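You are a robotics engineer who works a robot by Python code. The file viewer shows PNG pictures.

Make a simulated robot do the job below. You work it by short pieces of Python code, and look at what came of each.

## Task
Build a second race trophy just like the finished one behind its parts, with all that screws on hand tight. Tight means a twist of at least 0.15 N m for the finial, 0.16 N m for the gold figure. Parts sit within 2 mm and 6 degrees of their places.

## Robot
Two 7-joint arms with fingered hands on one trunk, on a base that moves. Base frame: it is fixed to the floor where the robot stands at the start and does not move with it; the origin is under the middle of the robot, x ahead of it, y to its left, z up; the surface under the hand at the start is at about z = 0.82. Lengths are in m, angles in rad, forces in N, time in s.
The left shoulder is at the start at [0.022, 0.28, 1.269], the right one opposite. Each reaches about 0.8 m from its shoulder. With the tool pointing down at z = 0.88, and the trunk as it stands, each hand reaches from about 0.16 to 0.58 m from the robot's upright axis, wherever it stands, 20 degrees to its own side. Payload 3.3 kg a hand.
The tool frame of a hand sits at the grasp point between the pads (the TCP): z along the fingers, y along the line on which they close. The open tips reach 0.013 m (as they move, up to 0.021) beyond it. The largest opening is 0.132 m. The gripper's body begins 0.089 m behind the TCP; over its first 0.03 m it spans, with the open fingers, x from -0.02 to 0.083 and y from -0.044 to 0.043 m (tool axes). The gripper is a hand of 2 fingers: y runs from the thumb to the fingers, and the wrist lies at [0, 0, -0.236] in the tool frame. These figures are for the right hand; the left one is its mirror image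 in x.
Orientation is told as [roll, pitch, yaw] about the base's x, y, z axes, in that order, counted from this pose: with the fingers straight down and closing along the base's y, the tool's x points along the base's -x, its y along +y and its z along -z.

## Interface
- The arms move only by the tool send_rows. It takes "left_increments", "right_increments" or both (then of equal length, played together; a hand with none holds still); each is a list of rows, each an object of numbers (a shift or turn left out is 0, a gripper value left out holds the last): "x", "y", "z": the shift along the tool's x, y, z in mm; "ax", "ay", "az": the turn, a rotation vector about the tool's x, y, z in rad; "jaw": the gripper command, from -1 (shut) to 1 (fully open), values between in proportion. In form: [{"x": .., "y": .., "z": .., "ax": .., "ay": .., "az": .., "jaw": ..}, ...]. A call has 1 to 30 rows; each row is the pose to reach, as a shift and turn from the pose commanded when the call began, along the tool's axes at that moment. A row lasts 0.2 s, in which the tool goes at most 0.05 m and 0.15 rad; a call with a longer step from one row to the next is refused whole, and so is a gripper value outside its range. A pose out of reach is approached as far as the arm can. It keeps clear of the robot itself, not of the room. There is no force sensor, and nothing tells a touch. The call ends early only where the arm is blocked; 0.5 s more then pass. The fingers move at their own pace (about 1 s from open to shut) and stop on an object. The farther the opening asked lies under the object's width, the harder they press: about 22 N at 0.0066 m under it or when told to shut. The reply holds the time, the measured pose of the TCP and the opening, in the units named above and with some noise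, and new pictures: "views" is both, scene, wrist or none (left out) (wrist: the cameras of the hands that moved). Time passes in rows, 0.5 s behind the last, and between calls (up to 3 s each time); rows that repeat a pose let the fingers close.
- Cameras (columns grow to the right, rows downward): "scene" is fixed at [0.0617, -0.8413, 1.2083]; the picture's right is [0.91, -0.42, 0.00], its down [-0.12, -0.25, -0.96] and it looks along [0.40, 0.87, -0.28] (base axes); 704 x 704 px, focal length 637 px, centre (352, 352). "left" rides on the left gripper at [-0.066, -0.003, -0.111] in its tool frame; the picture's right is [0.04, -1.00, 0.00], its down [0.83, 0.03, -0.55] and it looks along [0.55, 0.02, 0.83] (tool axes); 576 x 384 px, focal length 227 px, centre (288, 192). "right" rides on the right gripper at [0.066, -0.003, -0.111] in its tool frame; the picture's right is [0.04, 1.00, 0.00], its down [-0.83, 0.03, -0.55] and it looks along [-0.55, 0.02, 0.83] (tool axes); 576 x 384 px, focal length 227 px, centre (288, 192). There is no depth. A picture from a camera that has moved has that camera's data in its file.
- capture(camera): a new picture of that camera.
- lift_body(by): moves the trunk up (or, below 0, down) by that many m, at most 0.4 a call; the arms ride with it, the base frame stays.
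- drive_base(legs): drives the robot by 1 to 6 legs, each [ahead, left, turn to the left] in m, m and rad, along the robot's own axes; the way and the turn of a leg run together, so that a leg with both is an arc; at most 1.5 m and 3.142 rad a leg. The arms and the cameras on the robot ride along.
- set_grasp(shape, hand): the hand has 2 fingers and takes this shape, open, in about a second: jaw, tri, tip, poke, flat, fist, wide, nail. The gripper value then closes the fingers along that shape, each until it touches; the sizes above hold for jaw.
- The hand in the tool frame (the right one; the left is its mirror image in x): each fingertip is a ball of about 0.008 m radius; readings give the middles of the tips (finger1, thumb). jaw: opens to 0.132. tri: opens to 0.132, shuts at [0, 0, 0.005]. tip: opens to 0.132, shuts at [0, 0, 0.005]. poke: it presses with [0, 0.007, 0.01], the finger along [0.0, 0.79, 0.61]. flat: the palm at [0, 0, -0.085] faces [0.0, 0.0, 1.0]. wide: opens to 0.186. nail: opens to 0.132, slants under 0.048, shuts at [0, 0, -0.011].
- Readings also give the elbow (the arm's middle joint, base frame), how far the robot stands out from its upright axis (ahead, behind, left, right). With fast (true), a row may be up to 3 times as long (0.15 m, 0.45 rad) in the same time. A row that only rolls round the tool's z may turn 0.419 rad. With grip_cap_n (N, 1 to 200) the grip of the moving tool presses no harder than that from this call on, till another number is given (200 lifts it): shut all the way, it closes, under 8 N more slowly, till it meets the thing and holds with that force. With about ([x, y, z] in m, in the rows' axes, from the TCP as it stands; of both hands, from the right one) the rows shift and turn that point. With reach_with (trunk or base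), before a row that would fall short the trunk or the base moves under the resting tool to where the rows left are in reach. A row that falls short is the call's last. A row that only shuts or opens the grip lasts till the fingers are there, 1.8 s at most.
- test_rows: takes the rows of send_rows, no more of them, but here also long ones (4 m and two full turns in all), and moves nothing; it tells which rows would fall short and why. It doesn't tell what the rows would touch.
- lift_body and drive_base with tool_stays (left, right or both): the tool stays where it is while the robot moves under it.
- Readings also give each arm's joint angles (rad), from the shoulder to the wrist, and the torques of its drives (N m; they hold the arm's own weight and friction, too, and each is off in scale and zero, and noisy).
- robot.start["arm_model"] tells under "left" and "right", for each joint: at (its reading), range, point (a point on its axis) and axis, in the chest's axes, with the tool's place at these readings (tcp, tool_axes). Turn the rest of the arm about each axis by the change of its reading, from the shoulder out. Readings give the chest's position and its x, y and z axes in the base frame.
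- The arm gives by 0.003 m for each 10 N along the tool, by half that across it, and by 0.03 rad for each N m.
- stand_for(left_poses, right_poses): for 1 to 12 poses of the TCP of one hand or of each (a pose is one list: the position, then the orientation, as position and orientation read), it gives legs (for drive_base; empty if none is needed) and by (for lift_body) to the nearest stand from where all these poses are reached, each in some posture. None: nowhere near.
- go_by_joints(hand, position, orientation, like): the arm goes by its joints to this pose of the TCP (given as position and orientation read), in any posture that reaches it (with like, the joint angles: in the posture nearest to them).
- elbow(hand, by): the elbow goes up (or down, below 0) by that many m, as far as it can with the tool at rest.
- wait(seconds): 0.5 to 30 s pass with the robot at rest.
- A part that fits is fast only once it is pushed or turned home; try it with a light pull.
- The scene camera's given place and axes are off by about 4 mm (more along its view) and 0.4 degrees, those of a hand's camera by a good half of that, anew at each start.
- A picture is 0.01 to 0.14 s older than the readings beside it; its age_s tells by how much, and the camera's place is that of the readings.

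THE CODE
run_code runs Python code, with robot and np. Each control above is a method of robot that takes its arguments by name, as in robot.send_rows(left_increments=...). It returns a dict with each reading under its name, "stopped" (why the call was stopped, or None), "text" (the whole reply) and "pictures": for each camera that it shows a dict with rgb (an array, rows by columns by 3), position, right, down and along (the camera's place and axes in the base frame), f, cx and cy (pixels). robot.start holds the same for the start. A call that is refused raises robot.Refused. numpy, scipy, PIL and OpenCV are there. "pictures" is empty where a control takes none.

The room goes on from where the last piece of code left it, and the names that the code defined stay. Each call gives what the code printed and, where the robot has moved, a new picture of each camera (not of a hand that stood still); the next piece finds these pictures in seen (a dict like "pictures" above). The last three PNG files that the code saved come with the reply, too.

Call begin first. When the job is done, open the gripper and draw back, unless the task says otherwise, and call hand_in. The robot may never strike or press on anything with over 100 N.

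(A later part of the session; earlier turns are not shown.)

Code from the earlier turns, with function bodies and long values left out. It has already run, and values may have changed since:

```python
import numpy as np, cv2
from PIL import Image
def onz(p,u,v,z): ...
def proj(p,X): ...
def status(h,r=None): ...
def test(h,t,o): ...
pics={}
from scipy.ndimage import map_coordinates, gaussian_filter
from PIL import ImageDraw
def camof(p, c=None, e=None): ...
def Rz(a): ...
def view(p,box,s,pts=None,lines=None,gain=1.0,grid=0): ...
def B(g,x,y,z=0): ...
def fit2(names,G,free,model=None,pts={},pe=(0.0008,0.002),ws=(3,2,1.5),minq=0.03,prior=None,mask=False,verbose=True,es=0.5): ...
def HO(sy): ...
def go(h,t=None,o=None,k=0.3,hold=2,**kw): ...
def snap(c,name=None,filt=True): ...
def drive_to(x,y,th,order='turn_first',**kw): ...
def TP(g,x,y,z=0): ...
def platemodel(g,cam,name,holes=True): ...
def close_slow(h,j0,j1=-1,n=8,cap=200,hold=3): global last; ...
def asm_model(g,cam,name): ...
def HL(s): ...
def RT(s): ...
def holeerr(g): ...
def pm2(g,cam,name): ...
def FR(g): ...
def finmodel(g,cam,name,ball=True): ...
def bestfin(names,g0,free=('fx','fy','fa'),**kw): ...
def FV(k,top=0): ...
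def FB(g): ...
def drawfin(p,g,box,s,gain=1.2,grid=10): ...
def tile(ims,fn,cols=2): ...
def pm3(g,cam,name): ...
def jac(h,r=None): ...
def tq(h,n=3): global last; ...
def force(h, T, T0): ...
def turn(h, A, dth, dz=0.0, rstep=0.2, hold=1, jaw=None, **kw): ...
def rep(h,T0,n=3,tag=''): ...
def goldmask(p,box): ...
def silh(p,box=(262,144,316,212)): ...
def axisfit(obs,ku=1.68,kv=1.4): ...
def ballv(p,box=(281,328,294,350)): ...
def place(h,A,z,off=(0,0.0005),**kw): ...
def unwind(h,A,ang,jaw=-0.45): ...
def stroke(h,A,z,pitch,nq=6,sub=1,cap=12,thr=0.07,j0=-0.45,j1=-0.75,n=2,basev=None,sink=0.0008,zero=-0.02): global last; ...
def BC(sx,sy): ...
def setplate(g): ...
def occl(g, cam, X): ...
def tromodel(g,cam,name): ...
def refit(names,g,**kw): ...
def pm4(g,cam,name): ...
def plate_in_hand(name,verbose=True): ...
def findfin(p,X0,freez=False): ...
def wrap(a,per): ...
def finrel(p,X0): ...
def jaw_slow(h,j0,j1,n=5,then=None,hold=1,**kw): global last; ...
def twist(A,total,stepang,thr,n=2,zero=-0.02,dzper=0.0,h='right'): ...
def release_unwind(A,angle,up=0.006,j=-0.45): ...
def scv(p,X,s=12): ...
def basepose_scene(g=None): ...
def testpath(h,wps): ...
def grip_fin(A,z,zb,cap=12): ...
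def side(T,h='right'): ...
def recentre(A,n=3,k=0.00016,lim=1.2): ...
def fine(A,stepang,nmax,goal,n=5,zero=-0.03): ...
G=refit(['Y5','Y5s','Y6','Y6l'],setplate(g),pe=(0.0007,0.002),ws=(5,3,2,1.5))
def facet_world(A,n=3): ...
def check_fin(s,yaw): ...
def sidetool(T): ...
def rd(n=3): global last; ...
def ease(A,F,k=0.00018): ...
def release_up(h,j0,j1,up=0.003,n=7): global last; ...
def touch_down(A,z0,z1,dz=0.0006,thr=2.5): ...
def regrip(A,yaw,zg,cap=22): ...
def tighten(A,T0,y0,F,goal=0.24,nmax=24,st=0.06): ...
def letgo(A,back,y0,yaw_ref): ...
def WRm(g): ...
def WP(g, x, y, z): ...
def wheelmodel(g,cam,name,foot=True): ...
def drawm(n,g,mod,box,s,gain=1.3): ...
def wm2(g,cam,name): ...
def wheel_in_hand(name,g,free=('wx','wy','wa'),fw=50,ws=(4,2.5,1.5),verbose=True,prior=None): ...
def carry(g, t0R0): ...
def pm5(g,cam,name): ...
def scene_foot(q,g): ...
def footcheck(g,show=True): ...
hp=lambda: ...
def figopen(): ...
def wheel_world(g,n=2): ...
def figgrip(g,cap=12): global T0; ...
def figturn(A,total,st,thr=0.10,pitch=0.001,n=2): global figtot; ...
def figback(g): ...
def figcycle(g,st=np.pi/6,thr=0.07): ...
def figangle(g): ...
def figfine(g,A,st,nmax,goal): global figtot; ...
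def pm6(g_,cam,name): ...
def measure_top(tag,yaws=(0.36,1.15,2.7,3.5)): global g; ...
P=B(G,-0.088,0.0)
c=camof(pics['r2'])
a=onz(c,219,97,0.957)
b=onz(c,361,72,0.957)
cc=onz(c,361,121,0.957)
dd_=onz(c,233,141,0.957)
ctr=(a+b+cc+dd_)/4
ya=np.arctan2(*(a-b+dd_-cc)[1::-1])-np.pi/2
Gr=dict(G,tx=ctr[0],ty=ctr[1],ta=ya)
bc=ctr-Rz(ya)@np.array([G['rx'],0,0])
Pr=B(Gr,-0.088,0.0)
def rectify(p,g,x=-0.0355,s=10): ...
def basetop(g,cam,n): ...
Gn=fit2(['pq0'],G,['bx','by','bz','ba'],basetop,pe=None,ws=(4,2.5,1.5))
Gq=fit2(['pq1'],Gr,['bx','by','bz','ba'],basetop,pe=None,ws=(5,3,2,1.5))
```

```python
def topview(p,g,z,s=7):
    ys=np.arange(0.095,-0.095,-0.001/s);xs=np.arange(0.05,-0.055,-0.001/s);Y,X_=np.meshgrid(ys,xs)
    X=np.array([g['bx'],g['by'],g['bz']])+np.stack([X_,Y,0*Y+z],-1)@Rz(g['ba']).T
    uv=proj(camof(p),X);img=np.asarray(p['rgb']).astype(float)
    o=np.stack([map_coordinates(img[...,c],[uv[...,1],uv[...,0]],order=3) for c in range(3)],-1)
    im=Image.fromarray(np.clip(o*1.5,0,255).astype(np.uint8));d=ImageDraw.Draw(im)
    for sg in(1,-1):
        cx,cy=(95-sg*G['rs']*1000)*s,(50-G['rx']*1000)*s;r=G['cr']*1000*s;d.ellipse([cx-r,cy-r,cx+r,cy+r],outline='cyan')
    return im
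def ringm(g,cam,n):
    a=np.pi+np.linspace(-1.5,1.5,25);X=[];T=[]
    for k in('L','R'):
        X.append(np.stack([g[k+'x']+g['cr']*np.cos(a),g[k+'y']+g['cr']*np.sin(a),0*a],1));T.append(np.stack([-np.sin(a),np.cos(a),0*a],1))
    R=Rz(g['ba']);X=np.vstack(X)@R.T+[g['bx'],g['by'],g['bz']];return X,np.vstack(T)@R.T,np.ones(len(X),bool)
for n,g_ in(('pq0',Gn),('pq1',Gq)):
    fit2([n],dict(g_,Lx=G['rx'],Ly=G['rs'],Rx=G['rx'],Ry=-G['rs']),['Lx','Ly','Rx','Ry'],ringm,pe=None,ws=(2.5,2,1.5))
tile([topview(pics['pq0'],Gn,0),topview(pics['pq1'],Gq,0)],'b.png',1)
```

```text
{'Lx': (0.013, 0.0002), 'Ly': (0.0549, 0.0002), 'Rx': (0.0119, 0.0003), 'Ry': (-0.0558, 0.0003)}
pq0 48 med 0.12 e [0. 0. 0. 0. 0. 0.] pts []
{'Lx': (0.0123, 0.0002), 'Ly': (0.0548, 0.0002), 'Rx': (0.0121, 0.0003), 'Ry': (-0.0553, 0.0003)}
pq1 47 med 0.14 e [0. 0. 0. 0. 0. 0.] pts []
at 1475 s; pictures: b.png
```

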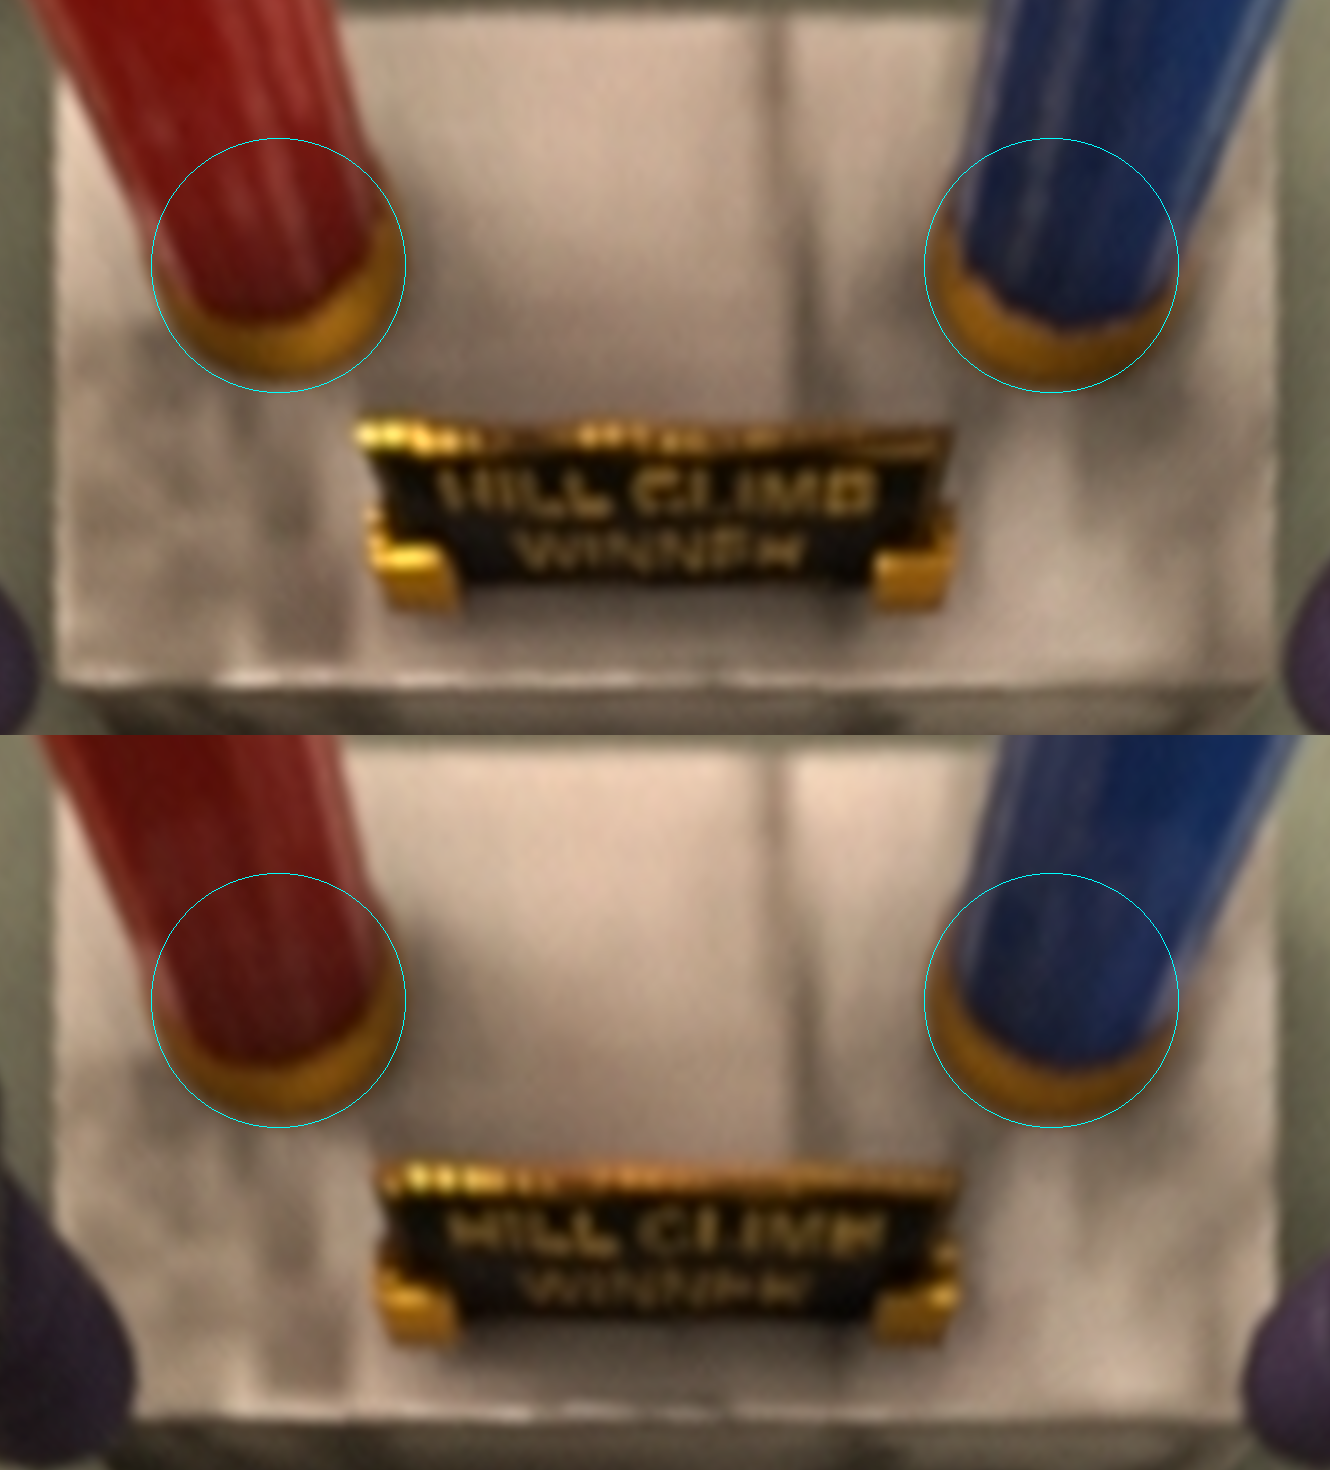

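```python
go('left',[0.28,0.28,1.12],[0,0,2.0],jaw=1,quiet=True)
go('left',[0.27,0.36,1.12],[0,0,0.8],quiet=True)
r=robot.drive_base(legs=[[-0.12,0,0]]);last=r;print(r['stopped'],r['robot x, y, heading'],r['left_gripper_width'],r['right_gripper_width'])
q=snap('scene','end');s0=robot.start['pictures']['scene']
ims=[view(pics['pq0'],(168,150,408,384),3.6,gain=1.4).rotate(180),view(pics['pq1'],(168,150,408,384),3.6,gain=1.4).rotate(180),view(s0,(100,230,600,570),1.8,gain=1.2),view(q,(100,230,600,570),1.8,gain=1.2)]
tile(ims,'b.png',2)
view(q,(200,240,360,480),5,gain=1.25).save('c.png')
```

```text
None [-0.1251, 0.0967, -0.001] 0.1317 0.132
at 1482 s; pictures: scene, right, left, b.png, c.png
```

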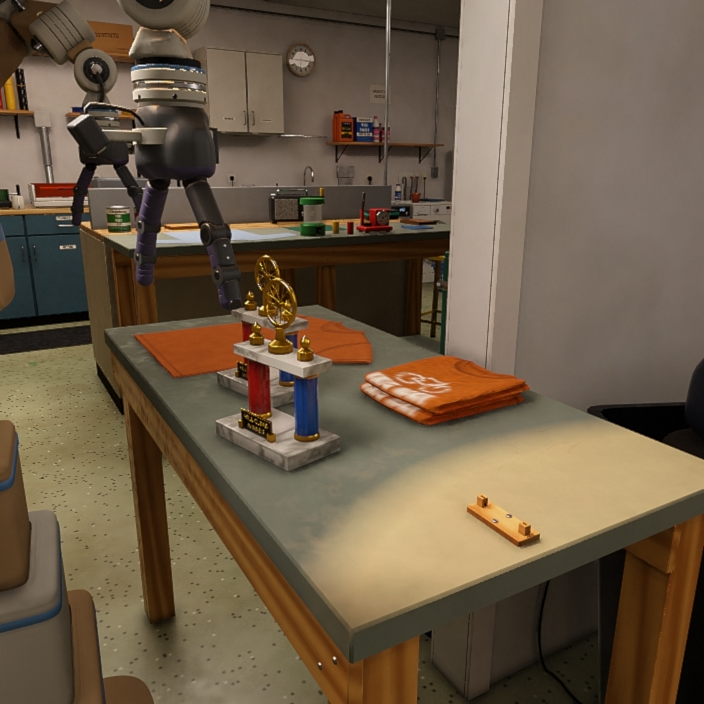

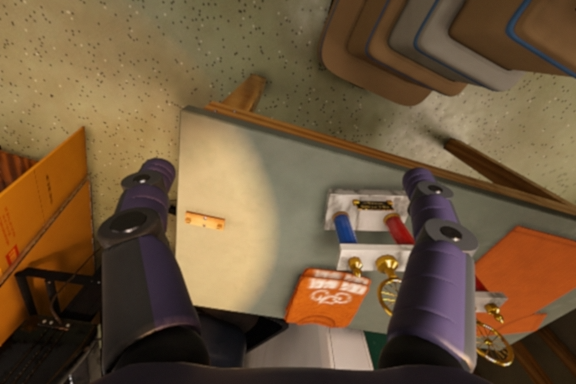

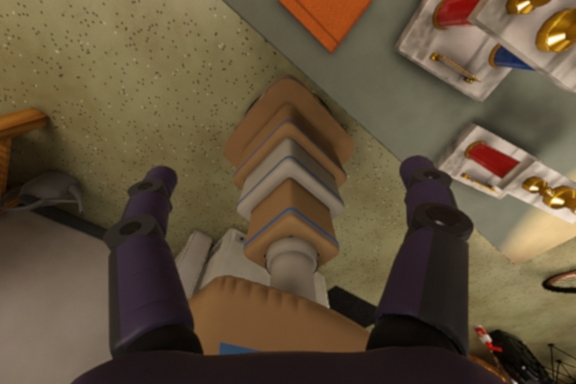

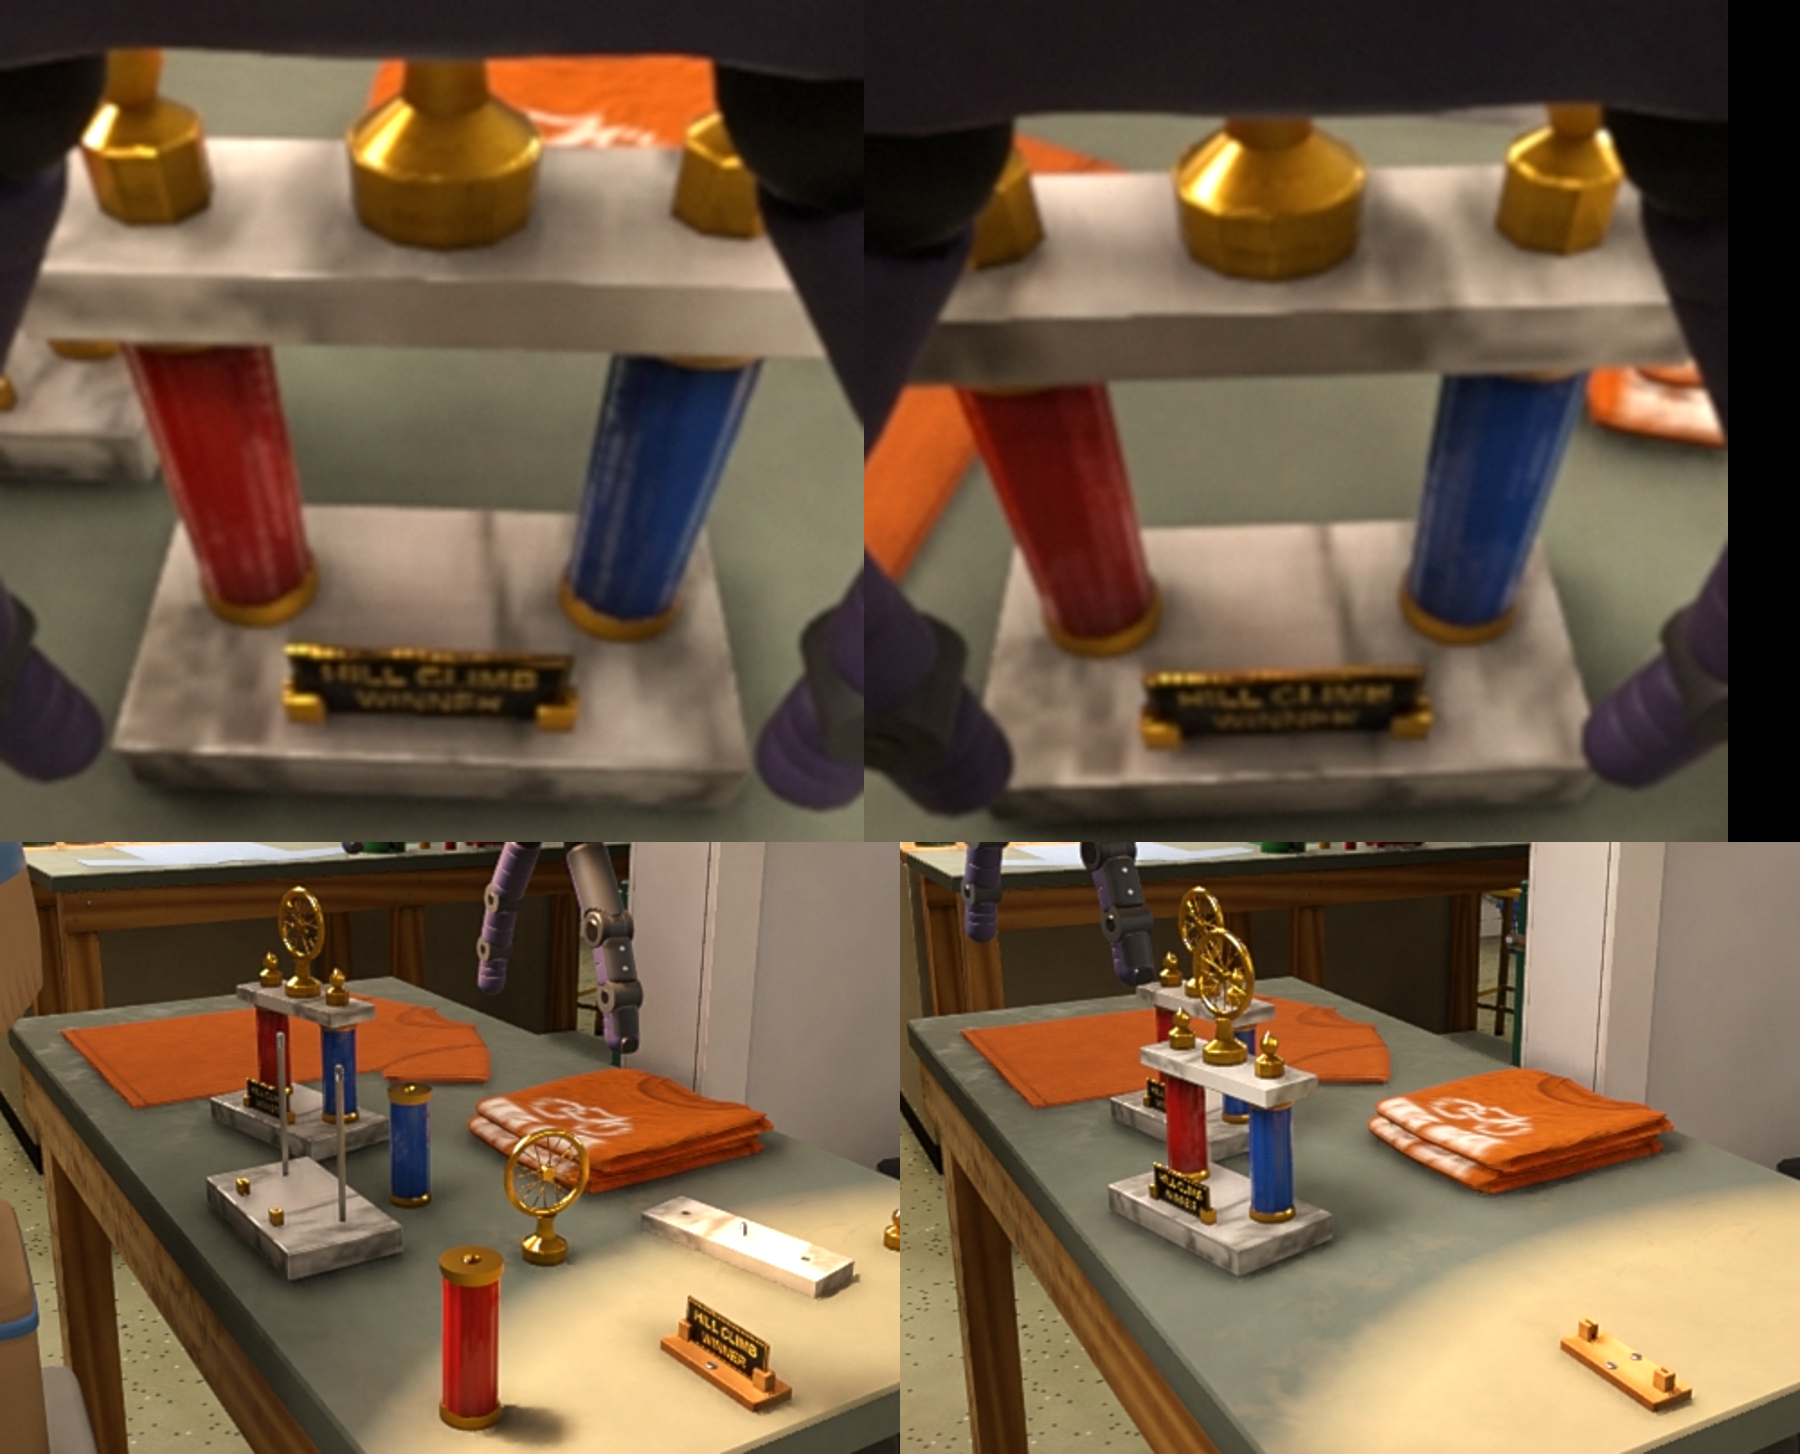

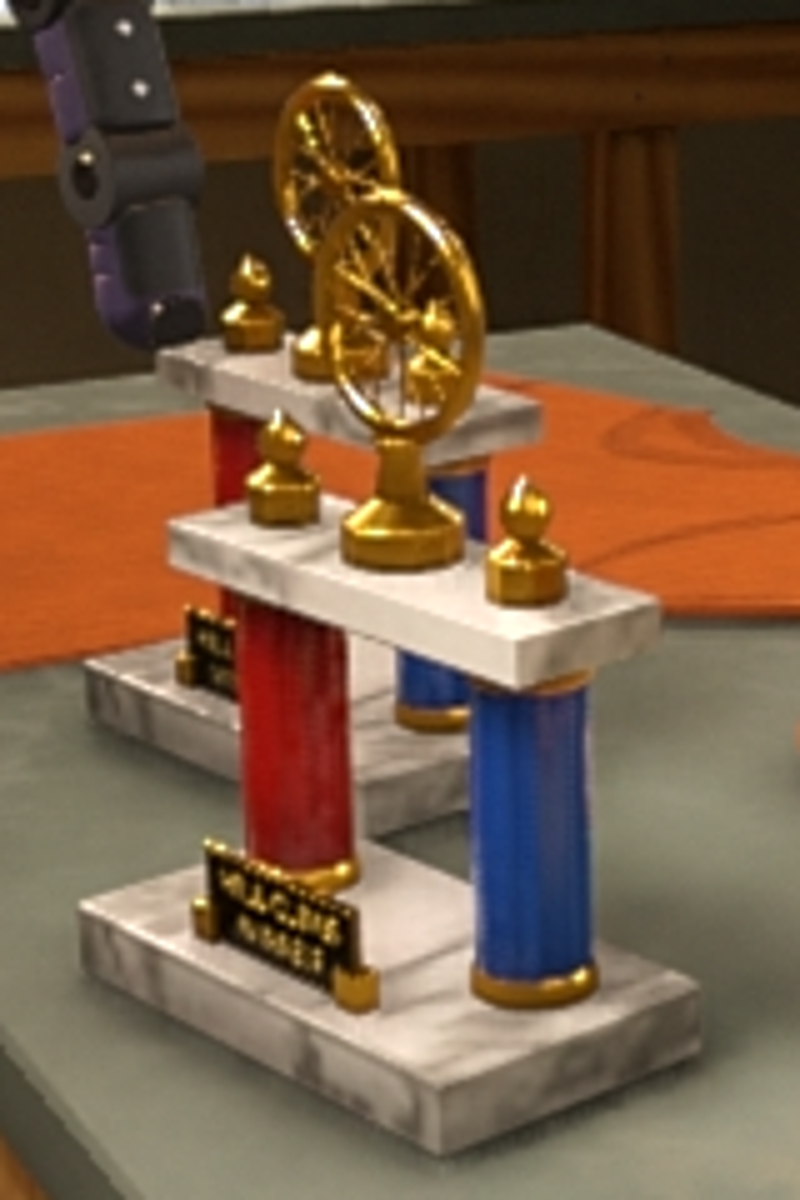

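Request:
hand_in()

```text
Handed in.
```

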